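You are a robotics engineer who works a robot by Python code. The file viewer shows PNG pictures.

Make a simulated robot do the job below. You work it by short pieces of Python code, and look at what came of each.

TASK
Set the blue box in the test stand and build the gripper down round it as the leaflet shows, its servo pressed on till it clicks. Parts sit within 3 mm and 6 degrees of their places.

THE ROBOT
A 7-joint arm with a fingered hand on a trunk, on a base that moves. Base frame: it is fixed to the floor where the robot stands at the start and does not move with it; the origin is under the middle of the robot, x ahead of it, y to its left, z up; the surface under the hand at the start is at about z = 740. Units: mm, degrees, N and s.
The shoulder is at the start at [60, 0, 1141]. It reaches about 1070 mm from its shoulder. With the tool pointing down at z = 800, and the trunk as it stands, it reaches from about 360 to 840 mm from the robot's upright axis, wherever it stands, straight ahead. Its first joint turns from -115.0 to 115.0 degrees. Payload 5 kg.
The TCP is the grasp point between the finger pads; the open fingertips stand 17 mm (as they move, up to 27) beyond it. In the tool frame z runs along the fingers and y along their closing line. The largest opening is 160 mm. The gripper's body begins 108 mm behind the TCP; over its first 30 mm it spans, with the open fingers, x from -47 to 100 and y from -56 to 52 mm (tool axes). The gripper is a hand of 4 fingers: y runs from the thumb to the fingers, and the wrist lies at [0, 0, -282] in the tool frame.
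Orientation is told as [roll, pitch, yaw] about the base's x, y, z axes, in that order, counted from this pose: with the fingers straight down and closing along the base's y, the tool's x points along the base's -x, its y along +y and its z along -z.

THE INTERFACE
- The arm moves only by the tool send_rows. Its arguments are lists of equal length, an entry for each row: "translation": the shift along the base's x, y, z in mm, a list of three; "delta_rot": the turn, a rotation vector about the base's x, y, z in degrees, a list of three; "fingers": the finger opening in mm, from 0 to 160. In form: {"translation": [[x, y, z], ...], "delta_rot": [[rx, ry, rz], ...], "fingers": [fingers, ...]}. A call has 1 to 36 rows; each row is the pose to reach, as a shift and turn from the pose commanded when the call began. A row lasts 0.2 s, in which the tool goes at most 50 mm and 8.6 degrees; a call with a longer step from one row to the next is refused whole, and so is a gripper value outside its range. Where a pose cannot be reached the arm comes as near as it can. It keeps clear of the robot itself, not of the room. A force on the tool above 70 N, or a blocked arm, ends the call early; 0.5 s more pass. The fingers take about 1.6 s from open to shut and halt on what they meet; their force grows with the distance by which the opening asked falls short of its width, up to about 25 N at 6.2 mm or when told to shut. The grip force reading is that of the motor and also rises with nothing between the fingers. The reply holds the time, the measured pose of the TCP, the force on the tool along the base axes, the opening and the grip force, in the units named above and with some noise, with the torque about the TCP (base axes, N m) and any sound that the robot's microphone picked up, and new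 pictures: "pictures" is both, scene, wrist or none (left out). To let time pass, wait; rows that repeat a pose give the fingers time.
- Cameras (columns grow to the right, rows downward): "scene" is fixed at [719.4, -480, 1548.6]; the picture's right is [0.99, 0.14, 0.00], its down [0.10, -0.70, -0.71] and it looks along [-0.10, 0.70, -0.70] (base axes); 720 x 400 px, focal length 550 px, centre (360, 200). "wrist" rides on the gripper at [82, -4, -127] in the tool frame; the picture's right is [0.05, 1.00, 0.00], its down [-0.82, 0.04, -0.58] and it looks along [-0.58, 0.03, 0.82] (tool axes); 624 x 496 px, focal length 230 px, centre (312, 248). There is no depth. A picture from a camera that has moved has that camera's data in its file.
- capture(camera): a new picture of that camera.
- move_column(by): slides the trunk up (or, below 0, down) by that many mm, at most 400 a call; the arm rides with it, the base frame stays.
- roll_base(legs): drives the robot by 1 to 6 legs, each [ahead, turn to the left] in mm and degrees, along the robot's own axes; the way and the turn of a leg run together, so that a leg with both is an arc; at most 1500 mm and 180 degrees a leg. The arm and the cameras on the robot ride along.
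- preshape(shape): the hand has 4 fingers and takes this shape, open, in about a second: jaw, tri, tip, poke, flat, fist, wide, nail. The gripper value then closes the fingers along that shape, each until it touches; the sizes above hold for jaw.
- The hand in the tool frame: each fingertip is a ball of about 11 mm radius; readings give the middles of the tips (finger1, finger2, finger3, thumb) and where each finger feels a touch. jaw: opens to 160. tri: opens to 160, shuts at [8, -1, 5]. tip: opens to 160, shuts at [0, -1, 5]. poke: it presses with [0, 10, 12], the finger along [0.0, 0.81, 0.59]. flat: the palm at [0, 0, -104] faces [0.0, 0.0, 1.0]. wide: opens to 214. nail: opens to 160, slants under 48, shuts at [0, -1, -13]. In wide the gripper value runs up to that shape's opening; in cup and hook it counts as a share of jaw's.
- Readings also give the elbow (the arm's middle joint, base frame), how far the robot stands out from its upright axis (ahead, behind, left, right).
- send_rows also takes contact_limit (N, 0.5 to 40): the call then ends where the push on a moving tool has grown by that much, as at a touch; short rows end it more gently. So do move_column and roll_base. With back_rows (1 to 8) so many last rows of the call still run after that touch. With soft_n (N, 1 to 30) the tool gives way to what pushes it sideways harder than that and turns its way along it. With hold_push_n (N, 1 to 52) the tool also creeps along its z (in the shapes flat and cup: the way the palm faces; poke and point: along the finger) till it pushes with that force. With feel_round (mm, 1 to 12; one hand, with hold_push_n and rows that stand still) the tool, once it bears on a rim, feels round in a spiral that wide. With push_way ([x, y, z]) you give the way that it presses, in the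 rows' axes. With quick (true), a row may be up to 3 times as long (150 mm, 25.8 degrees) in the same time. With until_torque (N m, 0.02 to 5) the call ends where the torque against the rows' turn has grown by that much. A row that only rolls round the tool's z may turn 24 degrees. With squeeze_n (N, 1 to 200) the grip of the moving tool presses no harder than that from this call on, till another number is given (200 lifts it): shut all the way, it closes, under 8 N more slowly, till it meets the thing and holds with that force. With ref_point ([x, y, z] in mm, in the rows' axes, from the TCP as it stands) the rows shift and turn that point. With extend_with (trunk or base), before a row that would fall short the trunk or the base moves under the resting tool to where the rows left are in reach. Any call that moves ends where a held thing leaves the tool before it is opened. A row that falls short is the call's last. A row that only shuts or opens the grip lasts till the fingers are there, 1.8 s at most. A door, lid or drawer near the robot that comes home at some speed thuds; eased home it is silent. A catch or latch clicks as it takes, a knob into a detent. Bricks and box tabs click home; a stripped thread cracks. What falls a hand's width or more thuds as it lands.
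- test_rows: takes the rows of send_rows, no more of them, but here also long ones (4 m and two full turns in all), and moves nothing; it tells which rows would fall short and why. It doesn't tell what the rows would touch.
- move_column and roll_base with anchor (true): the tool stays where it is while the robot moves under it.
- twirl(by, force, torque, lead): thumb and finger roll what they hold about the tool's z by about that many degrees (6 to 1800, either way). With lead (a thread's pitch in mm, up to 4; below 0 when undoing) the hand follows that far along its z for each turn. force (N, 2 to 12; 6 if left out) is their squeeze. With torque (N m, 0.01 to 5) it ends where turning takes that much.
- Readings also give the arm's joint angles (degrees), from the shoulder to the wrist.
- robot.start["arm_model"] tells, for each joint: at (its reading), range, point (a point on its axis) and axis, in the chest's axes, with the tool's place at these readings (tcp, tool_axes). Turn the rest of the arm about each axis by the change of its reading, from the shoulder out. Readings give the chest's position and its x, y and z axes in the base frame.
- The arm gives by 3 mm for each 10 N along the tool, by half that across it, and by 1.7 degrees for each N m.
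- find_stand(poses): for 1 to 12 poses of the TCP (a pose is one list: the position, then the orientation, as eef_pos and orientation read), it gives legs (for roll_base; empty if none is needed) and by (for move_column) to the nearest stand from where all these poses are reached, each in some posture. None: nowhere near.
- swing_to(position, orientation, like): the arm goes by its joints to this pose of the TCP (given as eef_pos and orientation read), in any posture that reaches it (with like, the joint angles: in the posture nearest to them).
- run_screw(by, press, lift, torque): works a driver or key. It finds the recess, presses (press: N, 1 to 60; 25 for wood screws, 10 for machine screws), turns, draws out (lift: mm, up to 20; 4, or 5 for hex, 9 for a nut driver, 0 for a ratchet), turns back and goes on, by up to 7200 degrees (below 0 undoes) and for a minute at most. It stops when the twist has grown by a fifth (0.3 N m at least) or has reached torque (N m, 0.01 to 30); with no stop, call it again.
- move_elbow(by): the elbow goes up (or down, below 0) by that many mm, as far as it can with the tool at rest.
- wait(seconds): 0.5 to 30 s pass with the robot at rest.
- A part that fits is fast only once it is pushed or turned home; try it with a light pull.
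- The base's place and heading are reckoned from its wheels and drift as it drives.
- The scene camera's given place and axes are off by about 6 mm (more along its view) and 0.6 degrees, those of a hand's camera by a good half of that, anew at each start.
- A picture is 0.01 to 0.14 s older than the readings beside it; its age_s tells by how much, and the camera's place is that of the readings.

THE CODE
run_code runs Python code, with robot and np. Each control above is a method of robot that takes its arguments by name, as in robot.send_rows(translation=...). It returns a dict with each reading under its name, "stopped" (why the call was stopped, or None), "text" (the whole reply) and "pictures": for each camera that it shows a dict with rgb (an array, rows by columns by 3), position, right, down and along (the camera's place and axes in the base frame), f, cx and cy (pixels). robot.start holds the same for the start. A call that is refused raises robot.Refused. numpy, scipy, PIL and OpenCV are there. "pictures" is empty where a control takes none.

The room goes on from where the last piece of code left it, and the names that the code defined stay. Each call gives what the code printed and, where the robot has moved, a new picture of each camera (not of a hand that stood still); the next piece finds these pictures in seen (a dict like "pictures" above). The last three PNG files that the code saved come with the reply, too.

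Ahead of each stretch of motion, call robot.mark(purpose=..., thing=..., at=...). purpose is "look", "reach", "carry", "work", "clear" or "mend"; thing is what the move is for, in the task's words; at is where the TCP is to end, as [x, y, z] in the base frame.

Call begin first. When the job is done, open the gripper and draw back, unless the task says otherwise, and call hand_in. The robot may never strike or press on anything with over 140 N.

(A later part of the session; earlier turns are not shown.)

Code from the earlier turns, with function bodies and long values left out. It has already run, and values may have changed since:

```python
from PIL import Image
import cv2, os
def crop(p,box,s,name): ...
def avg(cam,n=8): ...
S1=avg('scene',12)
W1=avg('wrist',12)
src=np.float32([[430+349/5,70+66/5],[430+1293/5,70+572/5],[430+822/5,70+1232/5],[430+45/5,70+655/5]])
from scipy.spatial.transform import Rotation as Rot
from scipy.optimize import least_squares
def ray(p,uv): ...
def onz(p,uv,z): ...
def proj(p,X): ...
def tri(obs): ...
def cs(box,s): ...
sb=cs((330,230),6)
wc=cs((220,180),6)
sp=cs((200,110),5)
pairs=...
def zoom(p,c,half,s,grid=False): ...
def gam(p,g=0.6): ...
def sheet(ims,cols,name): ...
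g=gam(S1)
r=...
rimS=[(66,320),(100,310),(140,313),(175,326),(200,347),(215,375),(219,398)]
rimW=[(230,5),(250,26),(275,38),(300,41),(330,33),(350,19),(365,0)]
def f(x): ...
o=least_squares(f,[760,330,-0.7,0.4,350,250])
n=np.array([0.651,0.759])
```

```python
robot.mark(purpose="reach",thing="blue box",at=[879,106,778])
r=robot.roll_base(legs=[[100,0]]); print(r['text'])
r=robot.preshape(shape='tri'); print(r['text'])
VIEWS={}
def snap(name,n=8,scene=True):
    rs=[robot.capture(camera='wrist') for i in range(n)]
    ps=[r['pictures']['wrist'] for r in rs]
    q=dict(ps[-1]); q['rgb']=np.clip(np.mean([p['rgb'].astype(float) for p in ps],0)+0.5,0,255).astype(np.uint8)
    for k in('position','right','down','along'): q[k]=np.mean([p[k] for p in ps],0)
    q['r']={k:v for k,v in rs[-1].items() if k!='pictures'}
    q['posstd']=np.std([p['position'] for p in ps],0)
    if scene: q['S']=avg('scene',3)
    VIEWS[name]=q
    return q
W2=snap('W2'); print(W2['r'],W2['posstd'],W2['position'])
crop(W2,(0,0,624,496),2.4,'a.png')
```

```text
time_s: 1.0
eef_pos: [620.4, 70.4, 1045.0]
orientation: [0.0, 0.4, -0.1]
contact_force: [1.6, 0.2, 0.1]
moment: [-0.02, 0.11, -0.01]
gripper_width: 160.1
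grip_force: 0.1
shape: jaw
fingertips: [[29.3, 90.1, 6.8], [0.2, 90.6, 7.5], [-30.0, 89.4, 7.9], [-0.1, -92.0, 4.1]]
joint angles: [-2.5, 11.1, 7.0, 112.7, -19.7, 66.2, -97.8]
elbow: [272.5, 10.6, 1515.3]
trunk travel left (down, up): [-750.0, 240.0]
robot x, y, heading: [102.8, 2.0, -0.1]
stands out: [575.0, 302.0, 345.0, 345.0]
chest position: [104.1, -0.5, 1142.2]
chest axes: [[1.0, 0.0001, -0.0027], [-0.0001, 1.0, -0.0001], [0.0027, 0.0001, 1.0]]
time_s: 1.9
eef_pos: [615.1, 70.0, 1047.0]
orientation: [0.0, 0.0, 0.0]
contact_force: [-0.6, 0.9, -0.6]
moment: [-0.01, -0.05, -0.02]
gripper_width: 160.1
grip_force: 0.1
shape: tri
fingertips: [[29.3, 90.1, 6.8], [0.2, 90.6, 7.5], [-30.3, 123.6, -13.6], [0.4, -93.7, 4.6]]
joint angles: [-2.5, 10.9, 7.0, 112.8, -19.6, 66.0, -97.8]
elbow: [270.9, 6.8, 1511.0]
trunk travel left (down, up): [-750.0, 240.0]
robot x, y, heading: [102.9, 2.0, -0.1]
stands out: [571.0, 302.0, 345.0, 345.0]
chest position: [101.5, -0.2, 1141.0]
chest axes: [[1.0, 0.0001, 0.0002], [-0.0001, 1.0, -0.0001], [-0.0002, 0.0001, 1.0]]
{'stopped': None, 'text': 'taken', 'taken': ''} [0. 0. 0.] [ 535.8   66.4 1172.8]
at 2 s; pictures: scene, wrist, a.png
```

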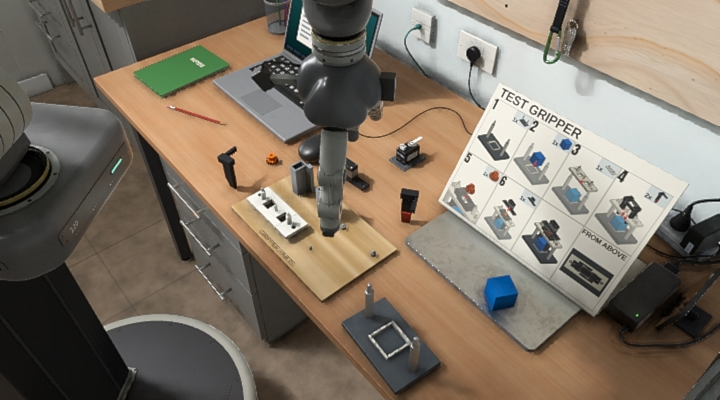

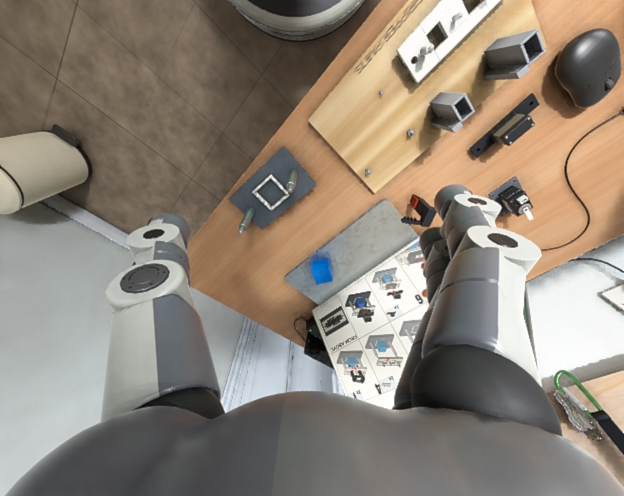

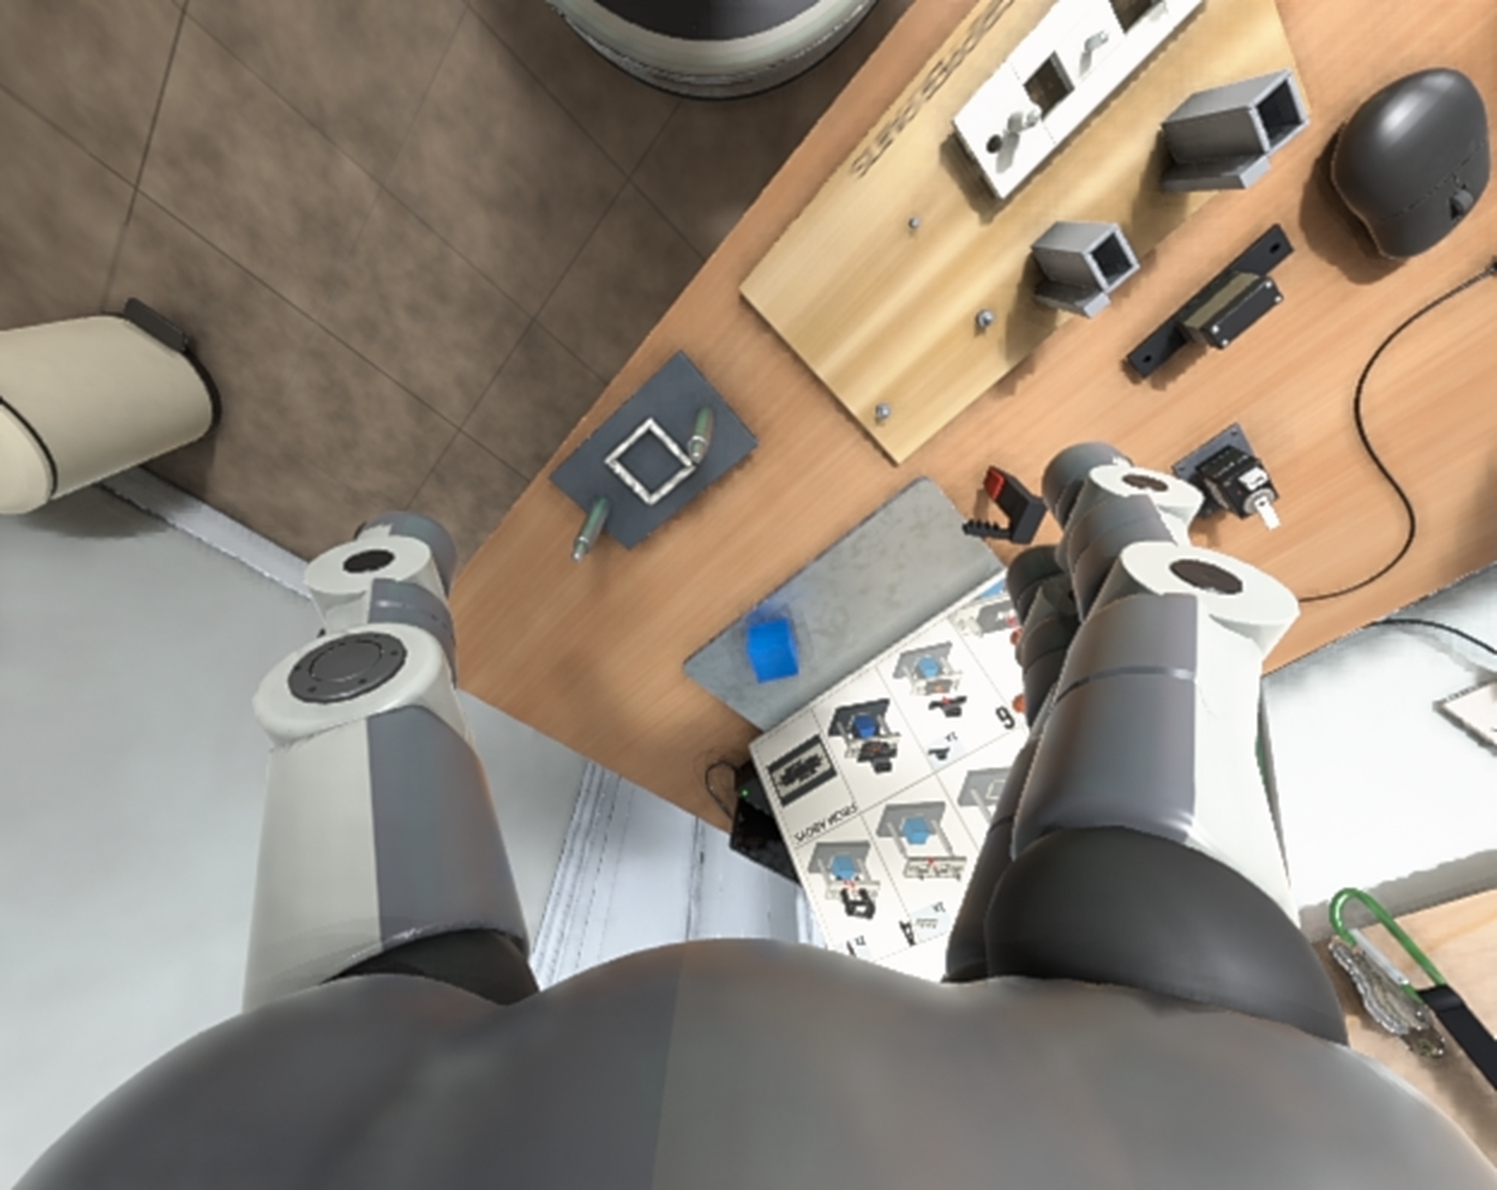

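```python
for i in range(2):
    r=robot.wait(seconds=0.5); p=robot.capture(camera='wrist')['pictures']['wrist']
    print(r['eef_pos'],r['orientation'],r['chest position'],r['robot x, y, heading'],r['joint angles'],p['position'],repr(p['along'].tolist()),p['right'].tolist(),r['contact_force'])
print(W2['along'].tolist(),W2['right'].tolist(),W2['down'].tolist())
```

```text
[615.3, 70.0, 1046.9] [0.0, 0.0, 0.0] [101.7, -0.2, 1141.0] [102.8, 2.0, -0.1] [-2.5, 10.9, 7.0, 112.8, -19.6, 66.0, -97.8] [ 536.    66.4 1172.7] [0.5772, 0.0305, -0.8161] [-0.0522, 0.9986, 0.0004] [0.1, -0.6, -0.5]
[615.2, 70.0, 1046.9] [0.0, 0.0, 0.0] [101.7, -0.2, 1141.0] [102.8, 2.0, -0.1] [-2.5, 10.9, 7.0, 112.8, -19.6, 66.0, -97.8] [ 536.    66.4 1172.7] [0.5772, 0.0305, -0.8161] [-0.0523, 0.9986, 0.0004] [0.2, 0.3, 0.5]
[0.5773, 0.030599999999999995, -0.816] [-0.052300000000000006, 0.9985999999999999, 0.0005] [0.8148999999999998, 0.0424, 0.578]
at 3 s; pictures: scene, wrist
```

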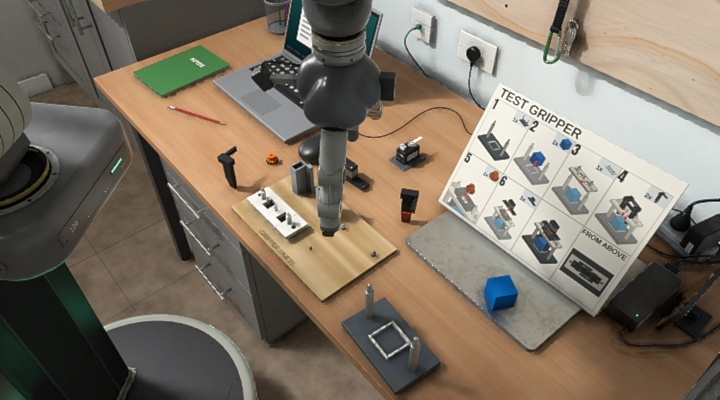

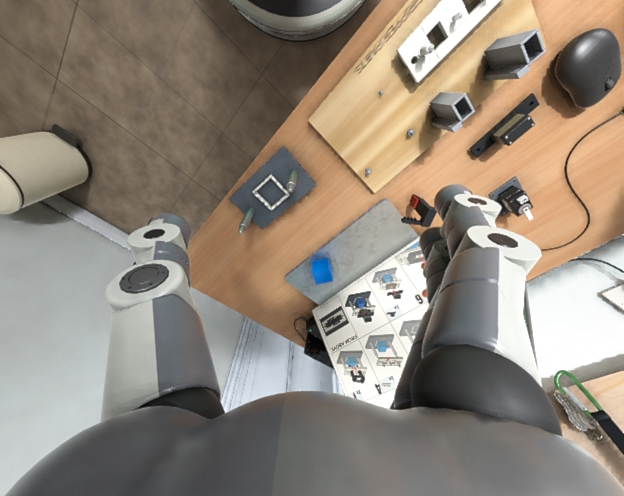

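```python
R0=np.diag([-1.,1,-1])
def Rof(rpy): return Rot.from_euler('xyz',rpy,degrees=True)
CP=np.array([616.5,70.3,1046.2]); CR=Rof([0,0,0]); CF=160.
LOG=[]
def brief(r):
    print('t',r['time_s'],'stop:',r['stopped'],'| eef',r['eef_pos'],r['orientation'],'| cmd',CP,CR.as_euler('xyz',degrees=True),'| F',r['contact_force'],'M',r['moment'],'| w',r['gripper_width'],'g',r['grip_force'])
    known={'time_s','eef_pos','orientation','contact_force','moment','gripper_width','grip_force','shape','elbow','trunk travel left (down, up)','robot x, y, heading','stands out','chest position','chest axes'}
    for l in r['text'].split('\n'):
        if l.split(':')[0] not in known: print('   ',l)
def path(way,step=40,astep=7,minrows=2,ease=True):
    # way: list of (pos, rpy or yaw, fingers); smooth polyline from the commanded pose
    P=[CP.copy()];Rs=[CR];F=[CF]
    for p,o,f in way:
        P.append(np.array(p,float)); Rs.append(Rs[-1] if o is None else o if isinstance(o,Rot) else Rof([0,0,o]) if np.isscalar(o) else Rof(o)); F.append(F[-1] if f is None else f)
    L=[max(np.linalg.norm(P[i+1]-P[i])/step,np.degrees((Rs[i+1]*Rs[i].inv()).magnitude())/astep,1e-3) for i in range(len(way))]
    c=np.r_[0,np.cumsum(L)]
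    N=max(minrows,int(np.ceil(c[-1]+(1.5 if ease else 0))))
    w=np.ones(N)
    if ease and N>=3: w[0]=0.5;w[-1]=0.4
    if ease and N>=6: w[-2]=0.8
    s=np.cumsum(w)/w.sum()*c[-1]
    rows=[]
    for u in s:
        i=min(np.searchsorted(c,u-1e-9)-1,len(way)-1); i=max(i,0); a=min((u-c[i])/L[i],1)
        rows.append((P[i]+(P[i+1]-P[i])*a, Rot.from_rotvec((Rs[i+1]*Rs[i].inv()).as_rotvec()*a)*Rs[i], F[i]+(F[i+1]-F[i])*a))
    return rows
def args(rows):
    return dict(translation=[(p-CP).tolist() for p,R,f in rows],delta_rot=[np.degrees((R*CR.inv()).as_rotvec()).tolist() for p,R,f in rows],fingers=[float(np.clip(f,0,160)) for p,R,f in rows])
def send(rows,**kw):
    global CP,CR,CF,LAST
    r=robot.send_rows(**args(rows),**kw)
    LAST=r
    if r['stopped'] is None and 'hold_push_n' not in kw and 'soft_n' not in kw:
        CP,CR,CF=rows[-1][0].copy(),rows[-1][1],rows[-1][2]
    else:
        CP=np.array(r['eef_pos'],float); CR=rows[-1][1]; CF=rows[-1][2]
    LOG.append((CP.copy(),CR,{k:v for k,v in r.items() if k!='pictures'}))
    brief(r); return r
def go(p,o=None,f=None,step=40,astep=7,minrows=2,hold=0,**kw):
    rows=path([(p,o,f)],step,astep,minrows); rows+= [rows[-1]]*hold
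    return send(rows,**kw)
def test(way):
    rows=[(np.array(p,float),Rof([0,0,o]) if np.isscalar(o) else Rof(o),f) for p,o,f in way]
    print(robot.test_rows(**args(rows))['text'])
_snap=snap
def snap(name,n=8):
    q=_snap(name,n); q['CP']=CP.copy(); q['CR']=CR; q['last']={k:v for k,v in LAST.items() if k!='pictures'}
    Rt=Rof(LAST['orientation']).as_matrix()@R0
    print(name,'cam->tcp',q['position']-Rt@np.array([82,-4,-127.]),'eef',LAST['eef_pos'],'cmd',CP)
    return q
test([([770,85,930],-45,100),([882,98,850],-70.6,65),([882,98,778],-70.6,65)])
r=go([770,85,930],-45,100)
W3=snap('W3'); crop(W3,(0,0,624,496),2.4,'a.png')
```

```text
every row is in reach
fingertips at the last pose, as now bent (base frame): [[957.0, 157.0, 771.0], [967.0, 128.0, 771.0], [1007.0, 111.0, 791.0], [795.0, 67.0, 774.0]]
t 5.0 stop: None | eef [768.8, 83.7, 929.6] [-0.1, 0.1, -44.9] | cmd [770.  85. 930.] [  0.   0. -45.] | F [0.5, 0.5, 0.0] M [0.02, -0.01, -0.01] | w 102.4 g 0.3
    fingertips: [[30.1, 61.6, 5.6], [0.0, 61.0, 6.1], [-30.2, 120.1, -10.5], [0.2, -63.5, 3.3]]
    joint angles: [-8.9, 39.5, -1.4, 87.2, -15.8, 62.6, -54.8]
    joints allow a turn about the tool's z of: [320.0, -140.0]
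W3 cam->tcp [769.69  85.15 928.85] eef [768.8, 83.7, 929.6] cmd [770.  85. 930.]
at 5 s; pictures: scene, wrist, a.png
```

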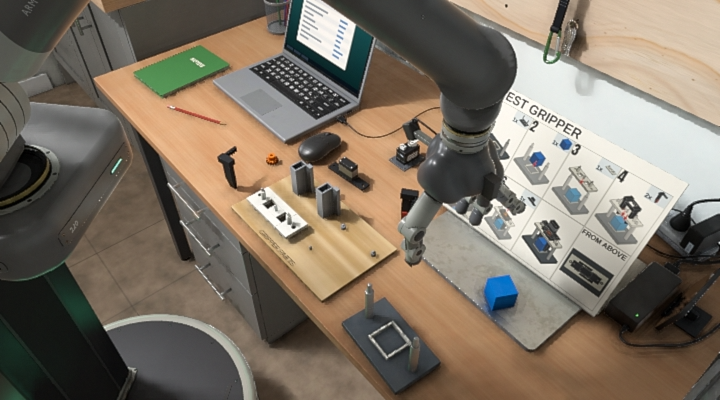

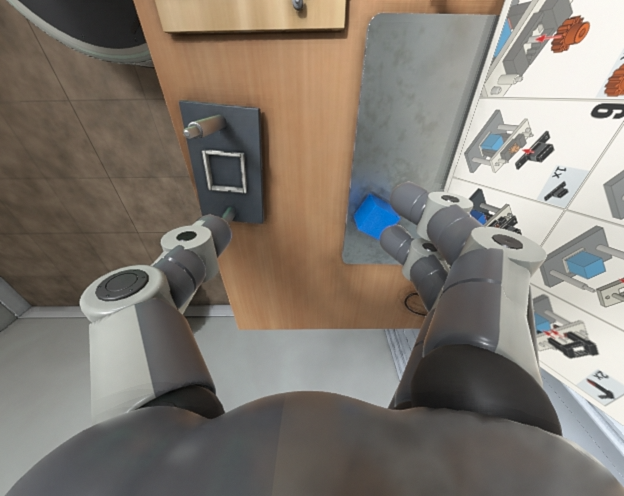

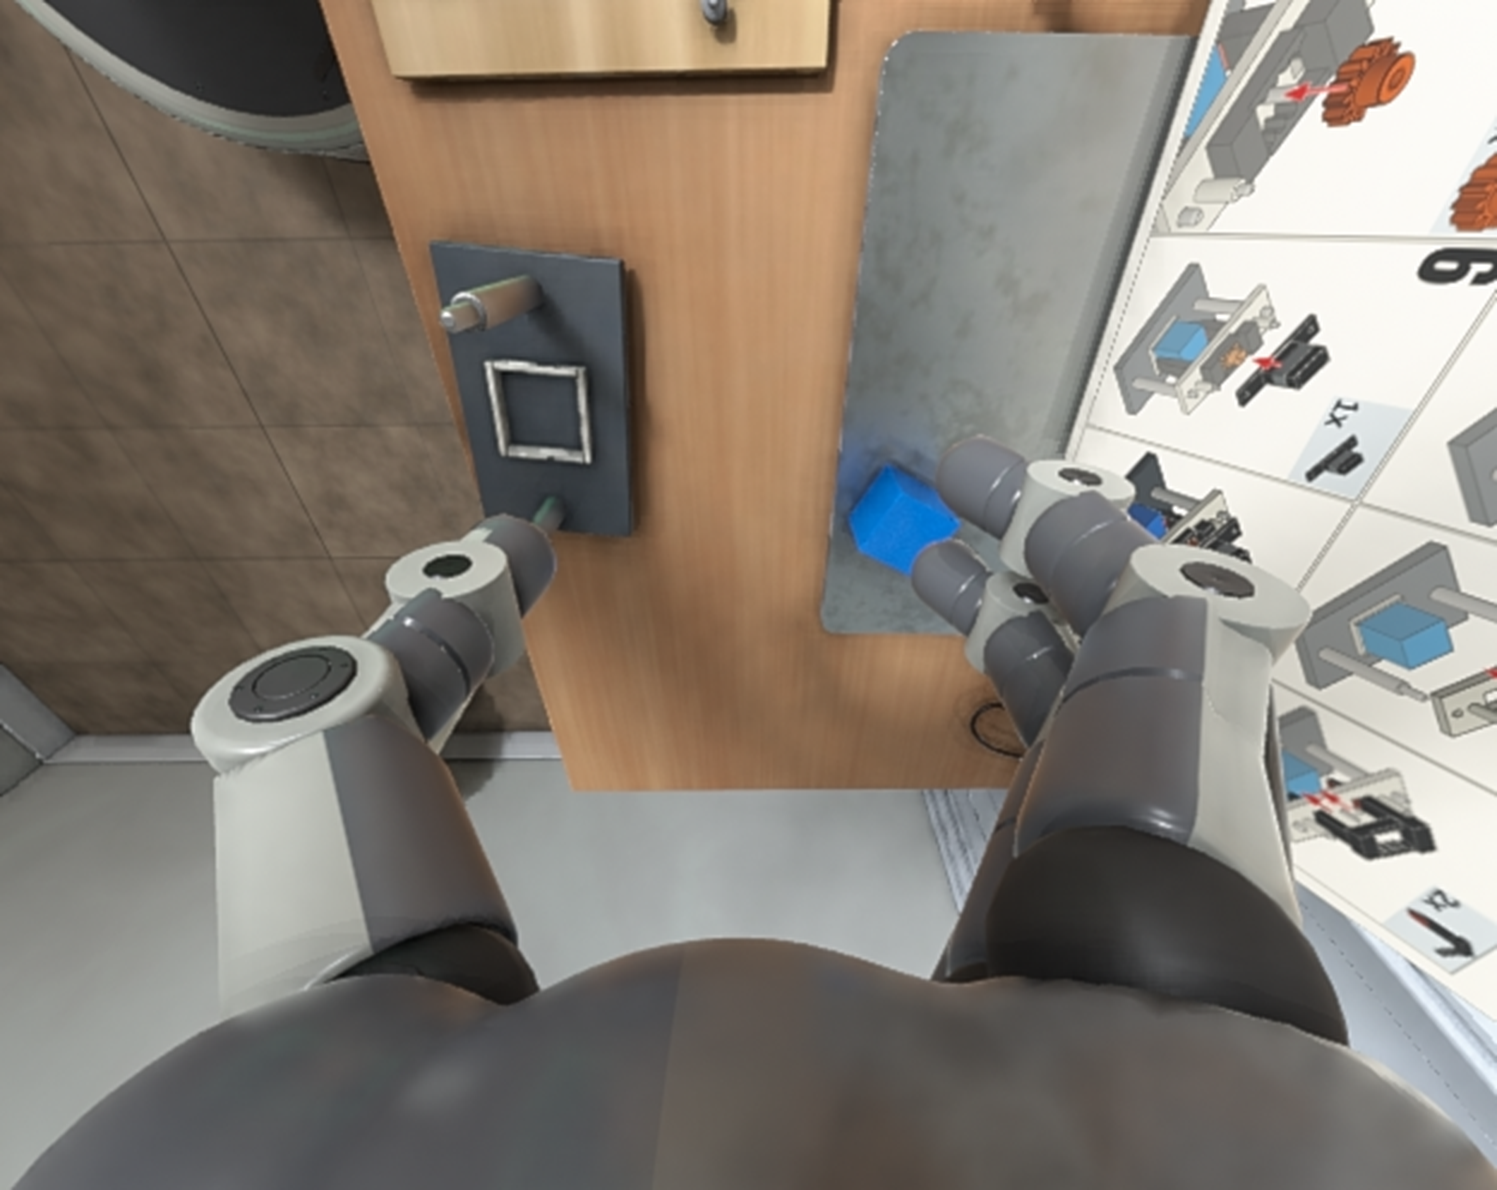

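```python
w3=cs((0,0),2.4)
for nm,a,b,c in [('c1',sb(75,557),w3(433,242),w3(682,351)),('c2',sb(328,404),w3(622,260),w3(759,440)),('c3',sb(662,793),w3(629,534),w3(628,549))]:
    print(nm,tri([(W3,b),(W2,c)]),tri([(W3,b),(S1,a)]))
for nm,a,b in [('tl',sb(947,292),w3(892,472)),('tr',sb(1077,271),w3(960,521)),('bl',sb(993,404),w3(850,522)),('br',sb(1129,380),w3(915,578))]:
    print(nm,tri([(W3,b),(S1,a)]))
r=go([879,105,848],-70.6,64)
W4=snap('W4'); crop(W4,(0,0,624,496),2.4,'a.png')
```

```text
c1 (array([622.25,  24.09, 757.88]), [array([ 0.02, -0.13]), array([-0.07,  0.07])]) (array([618.32,  20.79, 749.45]), [array([-1.18, -1.27]), array([0.8 , 0.35])])
c2 (array([684.24,  82.14, 754.69]), [array([ 0.05, -0.14]), array([-0.08,  0.06])]) (array([682.73,  81.39, 751.36]), [array([-0.84, -1.01]), array([0.71, 0.17])])
c3 (array([781.51, -23.37, 762.6 ]), [array([-0.04,  1.01]), array([ 0.48, -0.49])]) (array([783.07, -28.6 , 750.78]), [array([-0.13, -0.11]), array([0.16, 0.01])])
tl (array([849.93, 120.99, 781.55]), [array([3.74, 2.55]), array([-3.09,  1.32])])
tr (array([890.46, 131.97, 787.56]), [array([0.73, 0.4 ]), array([-0.52,  0.34])])
bl (array([862.04,  86.25, 777.42]), [array([3.83, 2.69]), array([-3.55,  1.45])])
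br (array([903.08,  93.95, 790.32]), [array([0.16, 0.1 ]), array([-0.14,  0.09])])
t 6.7 stop: None | eef [877.9, 105.4, 848.2] [-0.2, 0.0, -70.3] | cmd [879. 105. 848.] [  0.    0.  -70.6] | F [0.5, 0.0, -0.1] M [-0.01, -0.04, -0.01] | w 63.4 g 0.1
    fingertips: [[30.6, 42.0, 5.6], [-0.2, 42.0, 6.1], [-30.9, 120.4, -10.0], [-0.7, -43.2, 3.5]]
    joint angles: [-11.6, 62.9, -6.8, 55.9, -13.3, 72.7, -34.6]
    joints allow a turn about the tool's z of: [240.0, -150.0]
W4 cam->tcp [879.09 104.9  848.39] eef [877.9, 105.4, 848.2] cmd [879. 105. 848.]
at 7 s; pictures: scene, wrist, a.png
```

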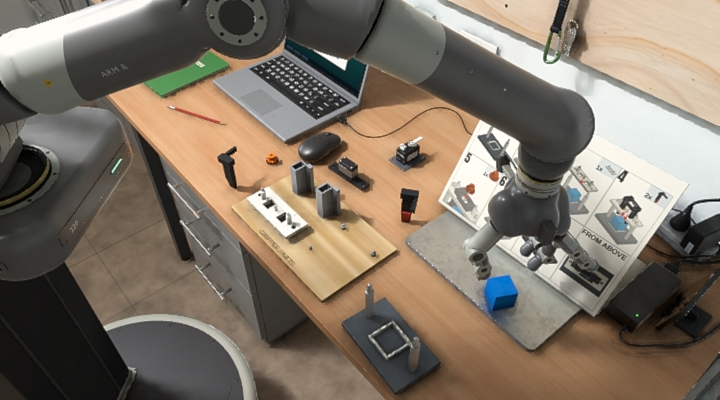

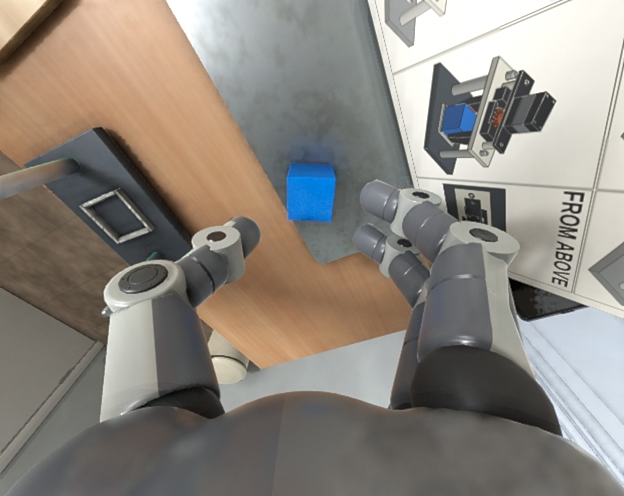

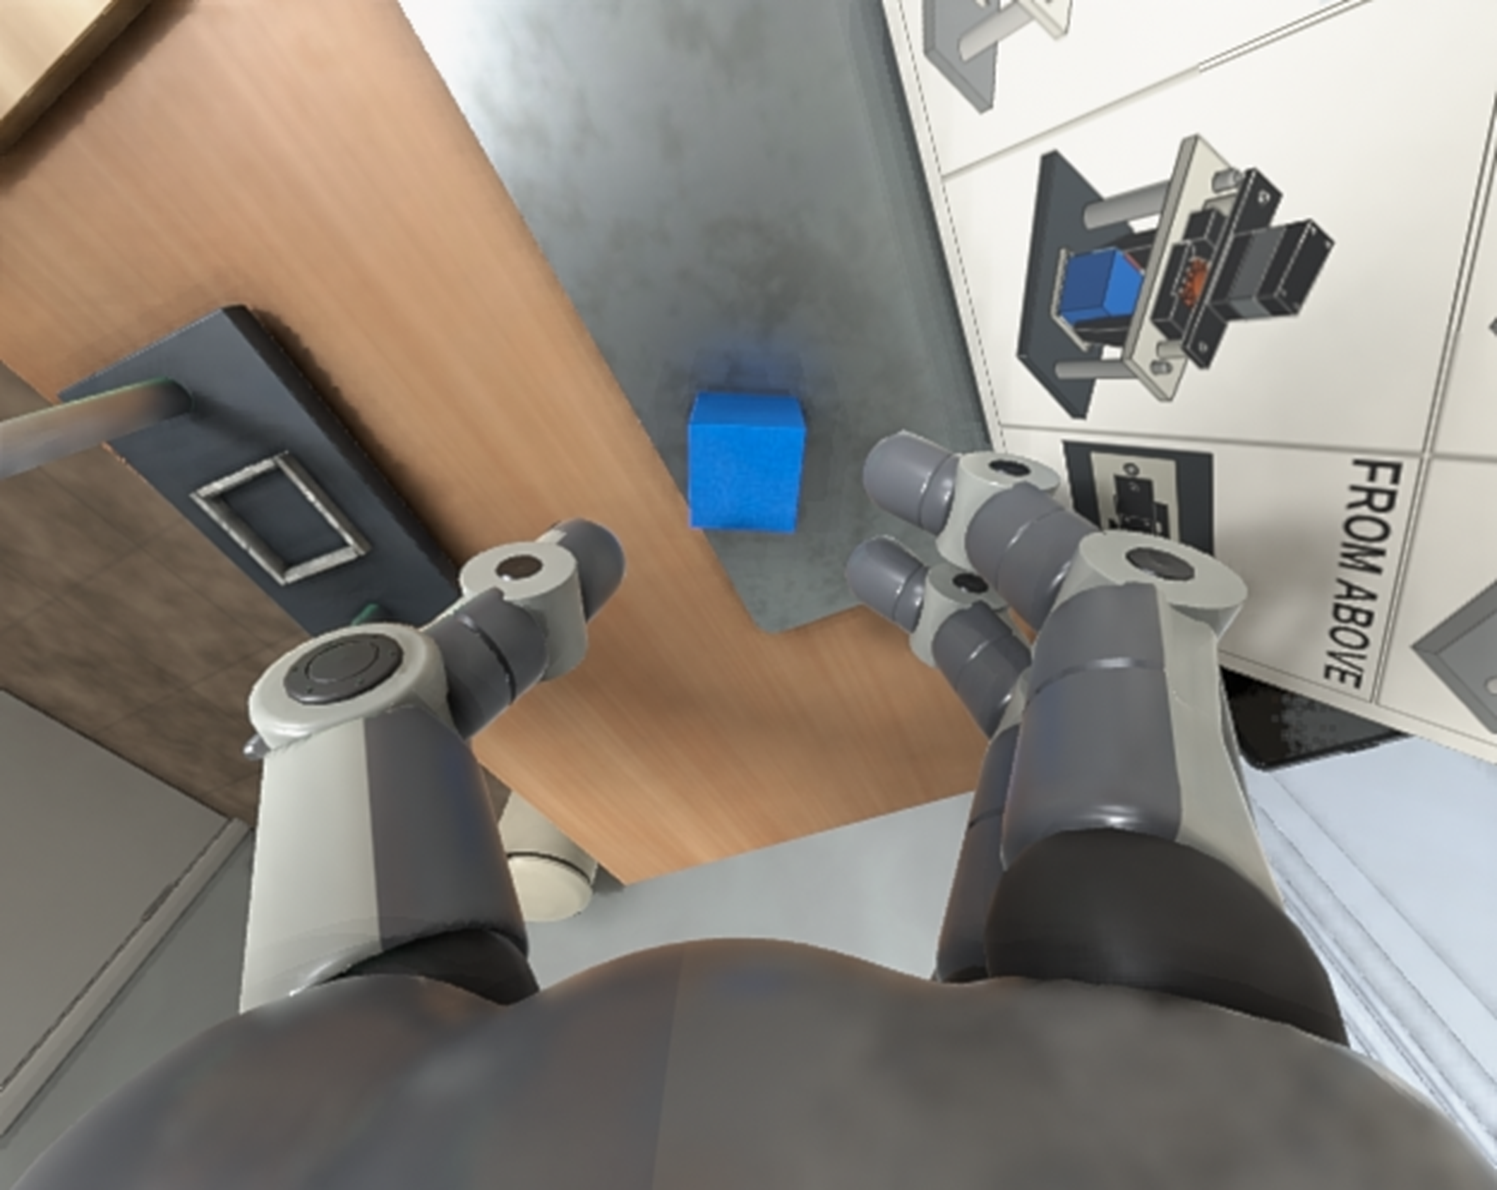

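```python
lx=o.x
bl=np.array([lx[0],lx[1],750.]); lu=np.array([np.cos(lx[2]),np.sin(lx[2]),0]); ln=np.array([-lu[1],lu[0],0]); lv=ln*np.sin(lx[3])+np.array([0,0,1])*np.cos(lx[3])
def rect_view(p,O,U,V,ur,vr,s):
    uu,vv=np.meshgrid(np.arange(ur[0],ur[1],1/s),np.arange(vr[1],vr[0],-1/s))
    X=np.asarray(O)+uu[...,None]*np.asarray(U)+vv[...,None]*np.asarray(V)
    uv=proj(p,X.reshape(-1,3)).reshape(uu.shape+(2,)).astype(np.float32)-0.5
    return Image.fromarray(cv2.remap(p['rgb'],uv[...,0],uv[...,1],cv2.INTER_CUBIC))
rect_view(gam(W3,0.8),bl,lu,lv,(0,365),(0,263),4.5).save('a.png')
rect_view(gam(W4,0.7),bl,lu,lv,(170,365),(0,125),8).save('b.png')
```

```text
at 7 s; pictures: a.png, b.png
```

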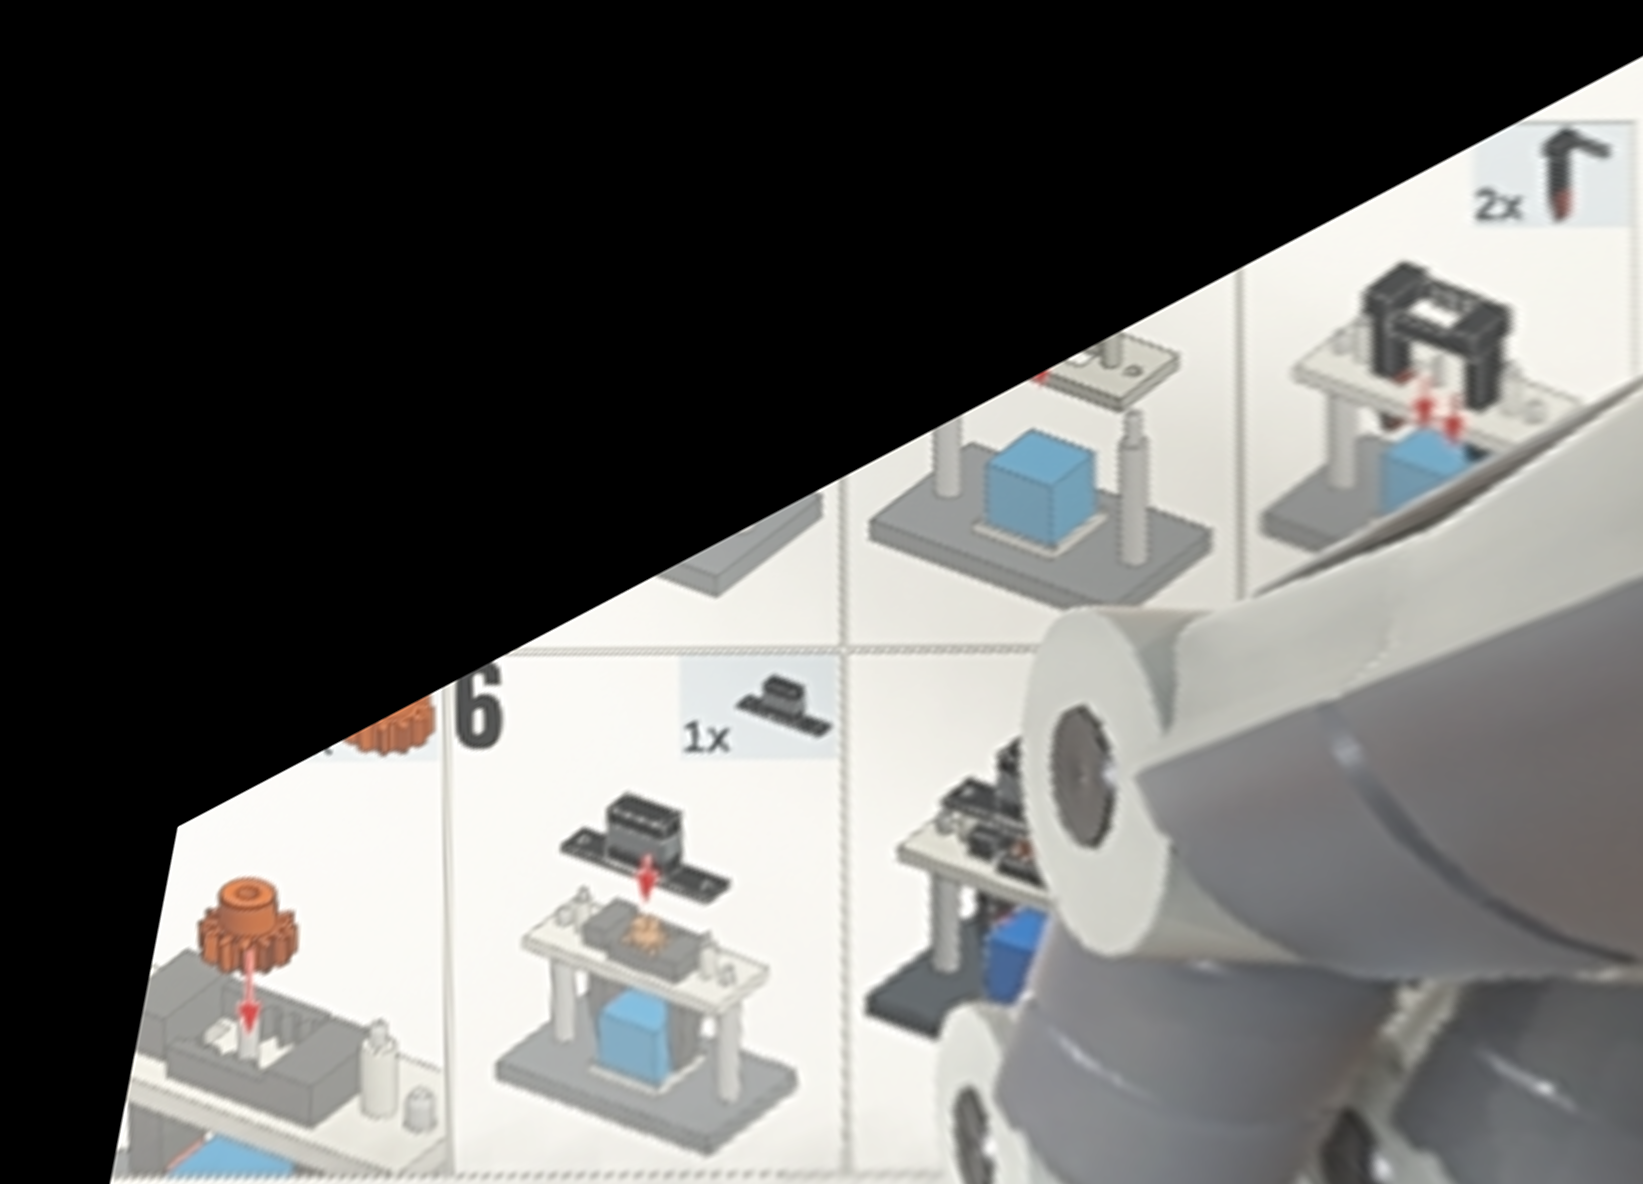

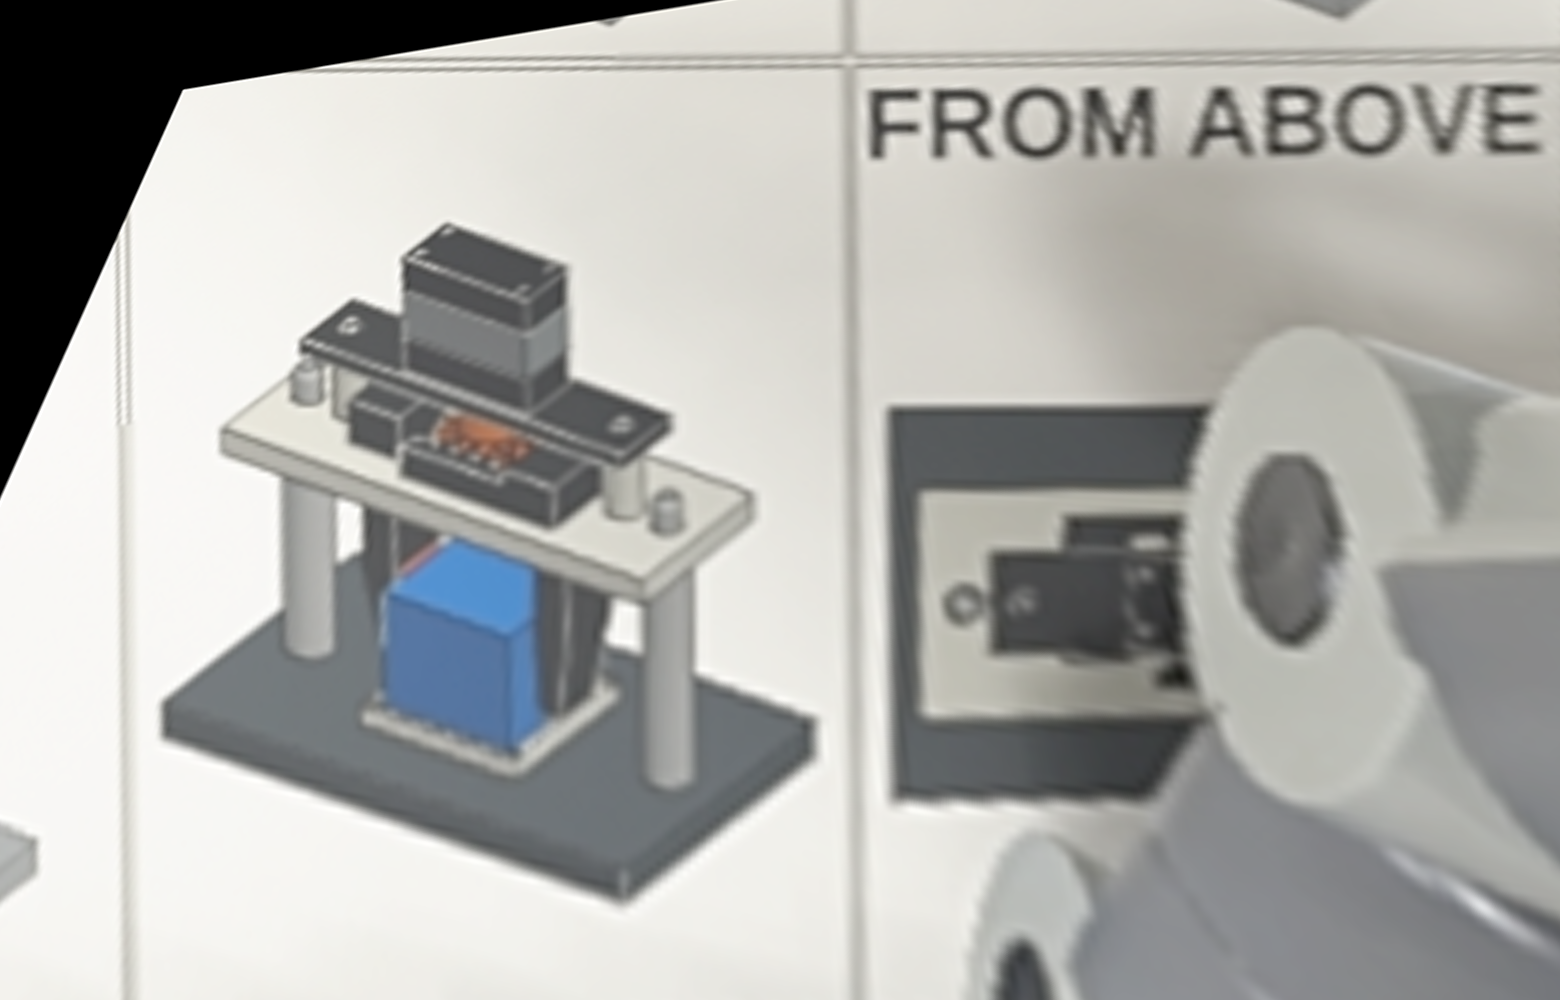

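```python
from scipy.ndimage import map_coordinates, gaussian_filter
from PIL import ImageDraw
VIEWS['S']=S1; VIEWS['W1']=W1
PAR={}; PRI={}
def addpar(n,v,s): PAR[n]=np.array(v,float); PRI[n]=(np.array(v,float),np.array(s,float)*np.ones(len(v)))
addpar('he',[0]*6,[3.5]*3+[0.4]*3)
addpar('fw',[0],[0.002])
def orth(p):
    M=np.stack([p['right'],p['down'],p['along']],1); U,_,Vt=np.linalg.svd(M); return U@Vt
def ensure(v):
    if 'v_'+v not in PAR:
        addpar('v_'+v,[0]*6,[8,8,8,.6,.6,.6] if v=='S' else [3,3,.7,.1,.1,.3] if v=='W1' else [.7,.7,.7,.1,.1,.1])
    if 'Rm' not in VIEWS[v]: VIEWS[v]['Rm']=orth(VIEWS[v])
def rv(x): return cv2.Rodrigues(np.radians(np.asarray(x,float)))[0]
def cam(v,P=None):
    P=P or PAR; isS=v.startswith('S')
    ensure('S' if isS else v); p=VIEWS['S' if isS else v]; R=p['Rm']; t=np.array(p['position'],float); f=p['f']
    if not isS:
        t=t+R@P['he'][:3]; R=R@rv(P['he'][3:]); f=f*(1+P['fw'][0])
    d=P['v_'+('S' if isS else v)]; t=t+d[:3]; R=rv(d[3:])@R
    rgb=p['rgb'] if not isS or v=='S' else VIEWS[v[2:]]['S']['rgb']
    return dict(position=t,right=R[:,0],down=R[:,1],along=R[:,2],f=f,cx=p['cx'],cy=p['cy'],rgb=rgb)
def Rz(a): a=np.radians(a); return np.array([[np.cos(a),-np.sin(a),0],[np.sin(a),np.cos(a),0],[0,0,1.]])
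def cuboid(x0,x1,y0,y1,z0,z1):
    c=[(x0,y0),(x1,y0),(x1,y1),(x0,y1)]; nn=[(0,-1,0),(1,0,0),(0,1,0),(-1,0,0)]; E=[]
    for i in range(4):
        a,b=c[i],c[(i+1)%4]
        E.append((np.r_[a,z1],np.r_[b,z1],(0,0,1),nn[i]))
    for i in range(4):
        a,b=c[i],c[(i+1)%4]
        E.append((np.r_[a,z0],np.r_[b,z0],(0,0,-1),nn[i]))
    for i in range(4):
        E.append((np.r_[c[i],z0],np.r_[c[i],z1],nn[i-1],nn[i]))
    return E
def place(E,R,t): return [(R@a+t,R@b+t,R@np.array(n1,float),R@np.array(n2,float)) for a,b,n1,n2 in E]
MOD={}
def boxmodel(name):
    def m(P):
        x,y,z,a,L,W,H=P[name]; return place(cuboid(-L/2,L/2,-W/2,W/2,-H,0),Rz(a),np.array([x,y,z]))
    MOD[name]=m
EOBS={}; POBS={}
def edgepts(c,a,b,rng=2.5,thr=6,trim=0.12,mask=None,sig=0.5,img=None):
    A,B=proj(c,[a,b]); L=np.linalg.norm(B-A)
    if L<3 or (np.array([a,b])-c['position']).dot(c['along']).min()<20: return np.zeros((0,2))
    t=(B-A)/L; nrm=np.array([-t[1],t[0]])
    s=np.linspace(max(trim*L,1.2) if L<40 else 4,L-(max(trim*L,1.2) if L<40 else 4),int(min(max(L/1.5,3),40)))
    im=c['rgb'].astype(float) if img is None else img
    im=gaussian_filter(im,(sig,sig,0)); o=np.arange(-rng-0.5,rng+0.51,0.1); out=[]
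    for si in s:
        q=A+t*si
        if not(4<q[0]<im.shape[1]-4 and 4<q[1]<im.shape[0]-4): continue
        if mask is not None and mask[int(q[1]),int(q[0])]: continue
        pts=q+o[:,None]*nrm
        pr=np.mean([[map_coordinates(im[...,k],[pts[:,1]+t[1]*d-.5,pts[:,0]+t[0]*d-.5],order=1) for k in range(im.shape[2])] for d in(-.7,0,.7)],0)
        g=np.linalg.norm(pr[:,10:]-pr[:,:-10],axis=0); i=np.argmax(g)
        if g[i]<thr or i==0 or i==len(g)-1: continue
        lo=i;hi=i
        while lo>0 and g[lo-1]>0.6*g[i]: lo-=1
        while hi<len(g)-1 and g[hi+1]>0.6*g[i]: hi+=1
        w=g[lo:hi+1]-0.6*g[i]; out.append(q+nrm*(w@o[5:-5][lo:hi+1]/w.sum()))
    return np.array(out).reshape(-1,2)
def vis(c,e):
    a,b,n1,n2=e; v=c['position']-(a+b)/2; v/=np.linalg.norm(v); return v@n1,v@n2
MASK={}
def findedges(v,name,idx=None,rng=2.5,sil=False,**kw):
    c=cam(v); E=MOD[name](PAR)
    for k in [k for k in EOBS if k[:2]==(v,name)]: del EOBS[k]
    for i,e in enumerate(E):
        if idx is not None:
            if i not in idx: continue
        else:
            f1,f2=vis(c,e)
            if max(f1,f2)<=0.0 or (sil and min(f1,f2)>0): continue
        pts=edgepts(c,e[0],e[1],rng,mask=MASK.get(v),**kw)
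        if len(pts)>=2: EOBS[(v,name,i)]=pts
PTS={}
def resid(P,keysE,keysP,detail=False):
    cams={};mods={};out=[]
    for k in keysE:
        v,name,i=k
        if v not in cams: cams[v]=cam(v,P)
        if name not in mods: mods[name]=MOD[name](P)
        e=mods[name][i]; A,B=proj(cams[v],[e[0],e[1]]); t=(B-A)/np.linalg.norm(B-A); pts=EOBS[k]
        d=(pts-A)@np.array([-t[1],t[0]])
        w=min(1,np.sqrt(4/len(pts)))/0.3
        out.append(d if detail else np.sign(d)*np.sqrt(np.log1p((d/0.6)**2))*0.6*w)
    for k in keysP:
        v,name=k
        if v not in cams: cams[v]=cam(v,P)
        uv,s=POBS[k]; d=proj(cams[v],PTS[name](P))-uv
        out.append(d if detail else np.sign(d)*np.sqrt(np.log1p((d/(2.5*s))**2))*2.5)
    return out
def solve(free=None,views=None,objs=None,quiet=False):
    kE=[k for k in EOBS if (views is None or k[0] in views) and (objs is None or k[1] in objs)]
    kP=[k for k in POBS if (views is None or k[0] in views) and (objs is None or k[1].split('.')[0] in objs)]
    for k in kE+kP: cam(k[0])
    free=free or list(PAR)
    sz=np.cumsum([0]+[len(PAR[n]) for n in free])
    def un(x):
        P=dict(PAR); P.update({n:x[sz[i]:sz[i+1]] for i,n in enumerate(free)}); return P
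    m=np.concatenate([PRI[n][0] for n in free]); s=np.concatenate([PRI[n][1] for n in free])
    f=lambda x: np.concatenate(resid(un(x),kE,kP)+[(x-m)/s])
    x=np.concatenate([PAR[n] for n in free]); lam=1e-6
    for it in range(25):
        r0=f(x); J=np.stack([(f(x+np.eye(len(x))[i]*1e-4)-r0)/1e-4 for i in range(len(x))],1); Hh=J.T@J
        for tr in range(8):
            dx=-np.linalg.solve(Hh+lam*np.diag(np.diag(Hh)),J.T@r0)
            if (f(x+dx)**2).sum()<(r0**2).sum(): x=x+dx; lam/=5; break
            lam=max(lam*10,1e-4)
        if np.abs(dx).max()<0.01: break
    sd=np.sqrt(np.diag(np.linalg.inv(Hh)))
    for i,n in enumerate(free):
        PAR[n]=x[sz[i]:sz[i+1]].copy()
        if not quiet: print(n,PAR[n],'+-',sd[sz[i]:sz[i+1]])
    if not quiet:
        D=resid(PAR,kE,kP,True); print('cost',(f(x)**2).sum(),'bad:',[(k,np.round(np.median(d),2) if len(k)==3 else d) for k,d in zip(kE+kP,D) if (abs(np.median(d))>0.45 if len(k)==3 else np.abs(d).max()>0.8)])
def overlay(v,names,c0=None,half=60,s=6,g=0.75,pts=True,extra=(),hidden=False):
    c=cam(v); 
    if c0 is None: c0=np.mean([proj(c,[e[0],e[1]]).mean(0) for e in MOD[names[0]](PAR)],0)
    elif len(c0)==3: c0=proj(c,c0)
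    im,(x0,y0)=zoom(gam(c,g),c0,half,s); d=ImageDraw.Draw(im); T=lambda q:((q[0]-x0)*s,(q[1]-y0)*s)
    for n in names:
        for i,e in enumerate(MOD[n](PAR)):
            if max(vis(c,e))>0 or hidden: A,B=proj(c,[e[0],e[1]]); d.line([T(A),T(B)],fill=(0,255,0))
            if pts and (v,n,i) in EOBS:
                for q in EOBS[(v,n,i)]: x,y=T(q); d.ellipse([x-1,y-1,x+1,y+1],fill=(255,0,0))
    for X in extra:
        x,y=T(proj(c,X)); d.line([x-5,y,x+5,y],fill=(255,0,255)); d.line([x,y-5,x,y+5],fill=(255,0,255))
    d.text((3,3),f'{v} o=({x0},{y0}) s={s}',fill=(255,255,0))
    return im
addpar('stand',[701,-3,752,-46.7,149,88,10],[20,20,20,10,20,20,3]); boxmodel('stand')
addpar('box0',[879,106,790,19.4,39,39,40],[20,20,20,10,10,10,10]); boxmodel('box0')
addpar('board',[527,218,750,-41.3,290,177,8],[20,20,20,10,30,30,3]); boxmodel('board')
def corner(name,i): return lambda P: MOD[name](P)[i][0]
for n in('stand','box0','board'):
    for i in range(8): PTS[f'{n}.{i}']=corner(n,i)
def pob(v,n,uv,s=0.5): POBS[(v,n)]=(np.array(uv,float),s)
# stand corners: 0=(-,-) 1=(+,-) 2=(+,+) 3=(-,+)
for n,a in [('stand.0','stand c1'),('stand.3','stand c2'),('stand.2','stand c3'),('stand.1','stand c4'),('board.2','board c'),('board.1','board c2'),('board.0','board c3')]:
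    pob('S',n,pairs[a][0]); pob('W1',n,pairs[a][1])
for n,a in [('box0.3','box tl'),('box0.2','box tr'),('box0.1','box br'),('box0.0','box bl')]: pob('S',n,pairs[a][0]); pob('W1',n,pairs[a][1])
for v,n,a in [('W3','stand.0',(433,242)),('W3','stand.3',(622,260)),('W3','stand.2',(629,534)),('W2','stand.0',(682,351)),('W2','stand.3',(759,440)),('W2','stand.2',(628,549)),('W2','stand.1',(550,479)),
  ('W4','stand.0',(61,397)),('W4','stand.3',(224,308)),('W4','box0.3',(689,423)),('W4','box0.2',(804,428)),('W4','box0.1',(795,532)),('W4','box0.0',(691,526)),('W4','box0.7',(701,392)),('W4','box0.6',(799,395)),
  ('W2','board.1',(740,293)),('W2','board.2',(897,464)),('W3','board.1',(391,74)),('W3','board.2',(827,68))]: pob(v,n,w3(*a),0.7)
solve()
sheet([overlay(v,['stand'],half=h,s=s) for v,h,s in[('S',60,4),('W1',48,5),('W2',48,5),('W3',80,3),('W4',120,2)]],3,'a.png')
sheet([overlay(v,['box0'],half=h,s=s) for v,h,s in[('S',24,10),('W1',20,12),('W2',20,12),('W3',30,8),('W4',40,6)]],3,'b.png')
```

```text
he [ 0.41 -0.53 -2.35  0.58  0.07  0.12] +- [2.08 2.79 2.85 0.2  0.24 0.3 ]
fw [-0.] +- [0.]
stand [699.6   -0.36 751.23 -46.94 147.91  87.23  10.  ] +- [1.57 1.56 3.98 0.34 1.08 0.72 3.  ]
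box0 [876.8  109.59 789.98  19.41  39.22  39.05  41.56] +- [1.77 1.96 3.9  0.57 0.58 0.59 2.28]
board [522.43 228.65 750.42 -41.25 297.24 177.73   8.  ] +- [2.58 2.9  4.08 0.32 1.93 1.38 3.  ]
v_S [-3.22  4.67 -8.18  0.22 -0.23  0.01] +- [4.51 4.48 5.37 0.31 0.26 0.31]
v_W1 [ 2.61  0.27 -0.07  0.01  0.01  0.06] +- [1.46 1.43 0.67 0.1  0.09 0.15]
v_W3 [ 0.16 -0.55  0.04 -0.06 -0.03  0.07] +- [0.59 0.6  0.64 0.09 0.09 0.09]
v_W2 [-0.35  0.06  0.11  0.02  0.05  0.01] +- [0.67 0.67 0.68 0.09 0.09 0.1 ]
v_W4 [ 0.08  0.42 -0.01  0.04  0.01 -0.09] +- [0.65 0.65 0.66 0.1  0.09 0.09]
cost 53.36622973925878 bad: [(('W1', 'box0.3'), array([ 0.05, -1.47])), (('W3', 'stand.2'), array([0.87, 0.36])), (('W2', 'stand.3'), array([-0.13,  1.23])), (('W4', 'stand.0'), array([-0.13, -1.08])), (('W2', 'board.1'), array([-0.3 , -1.93])), (('W2', 'board.2'), array([ 1.03, -0.  ]))]
at 7 s; pictures: a.png, b.png
```

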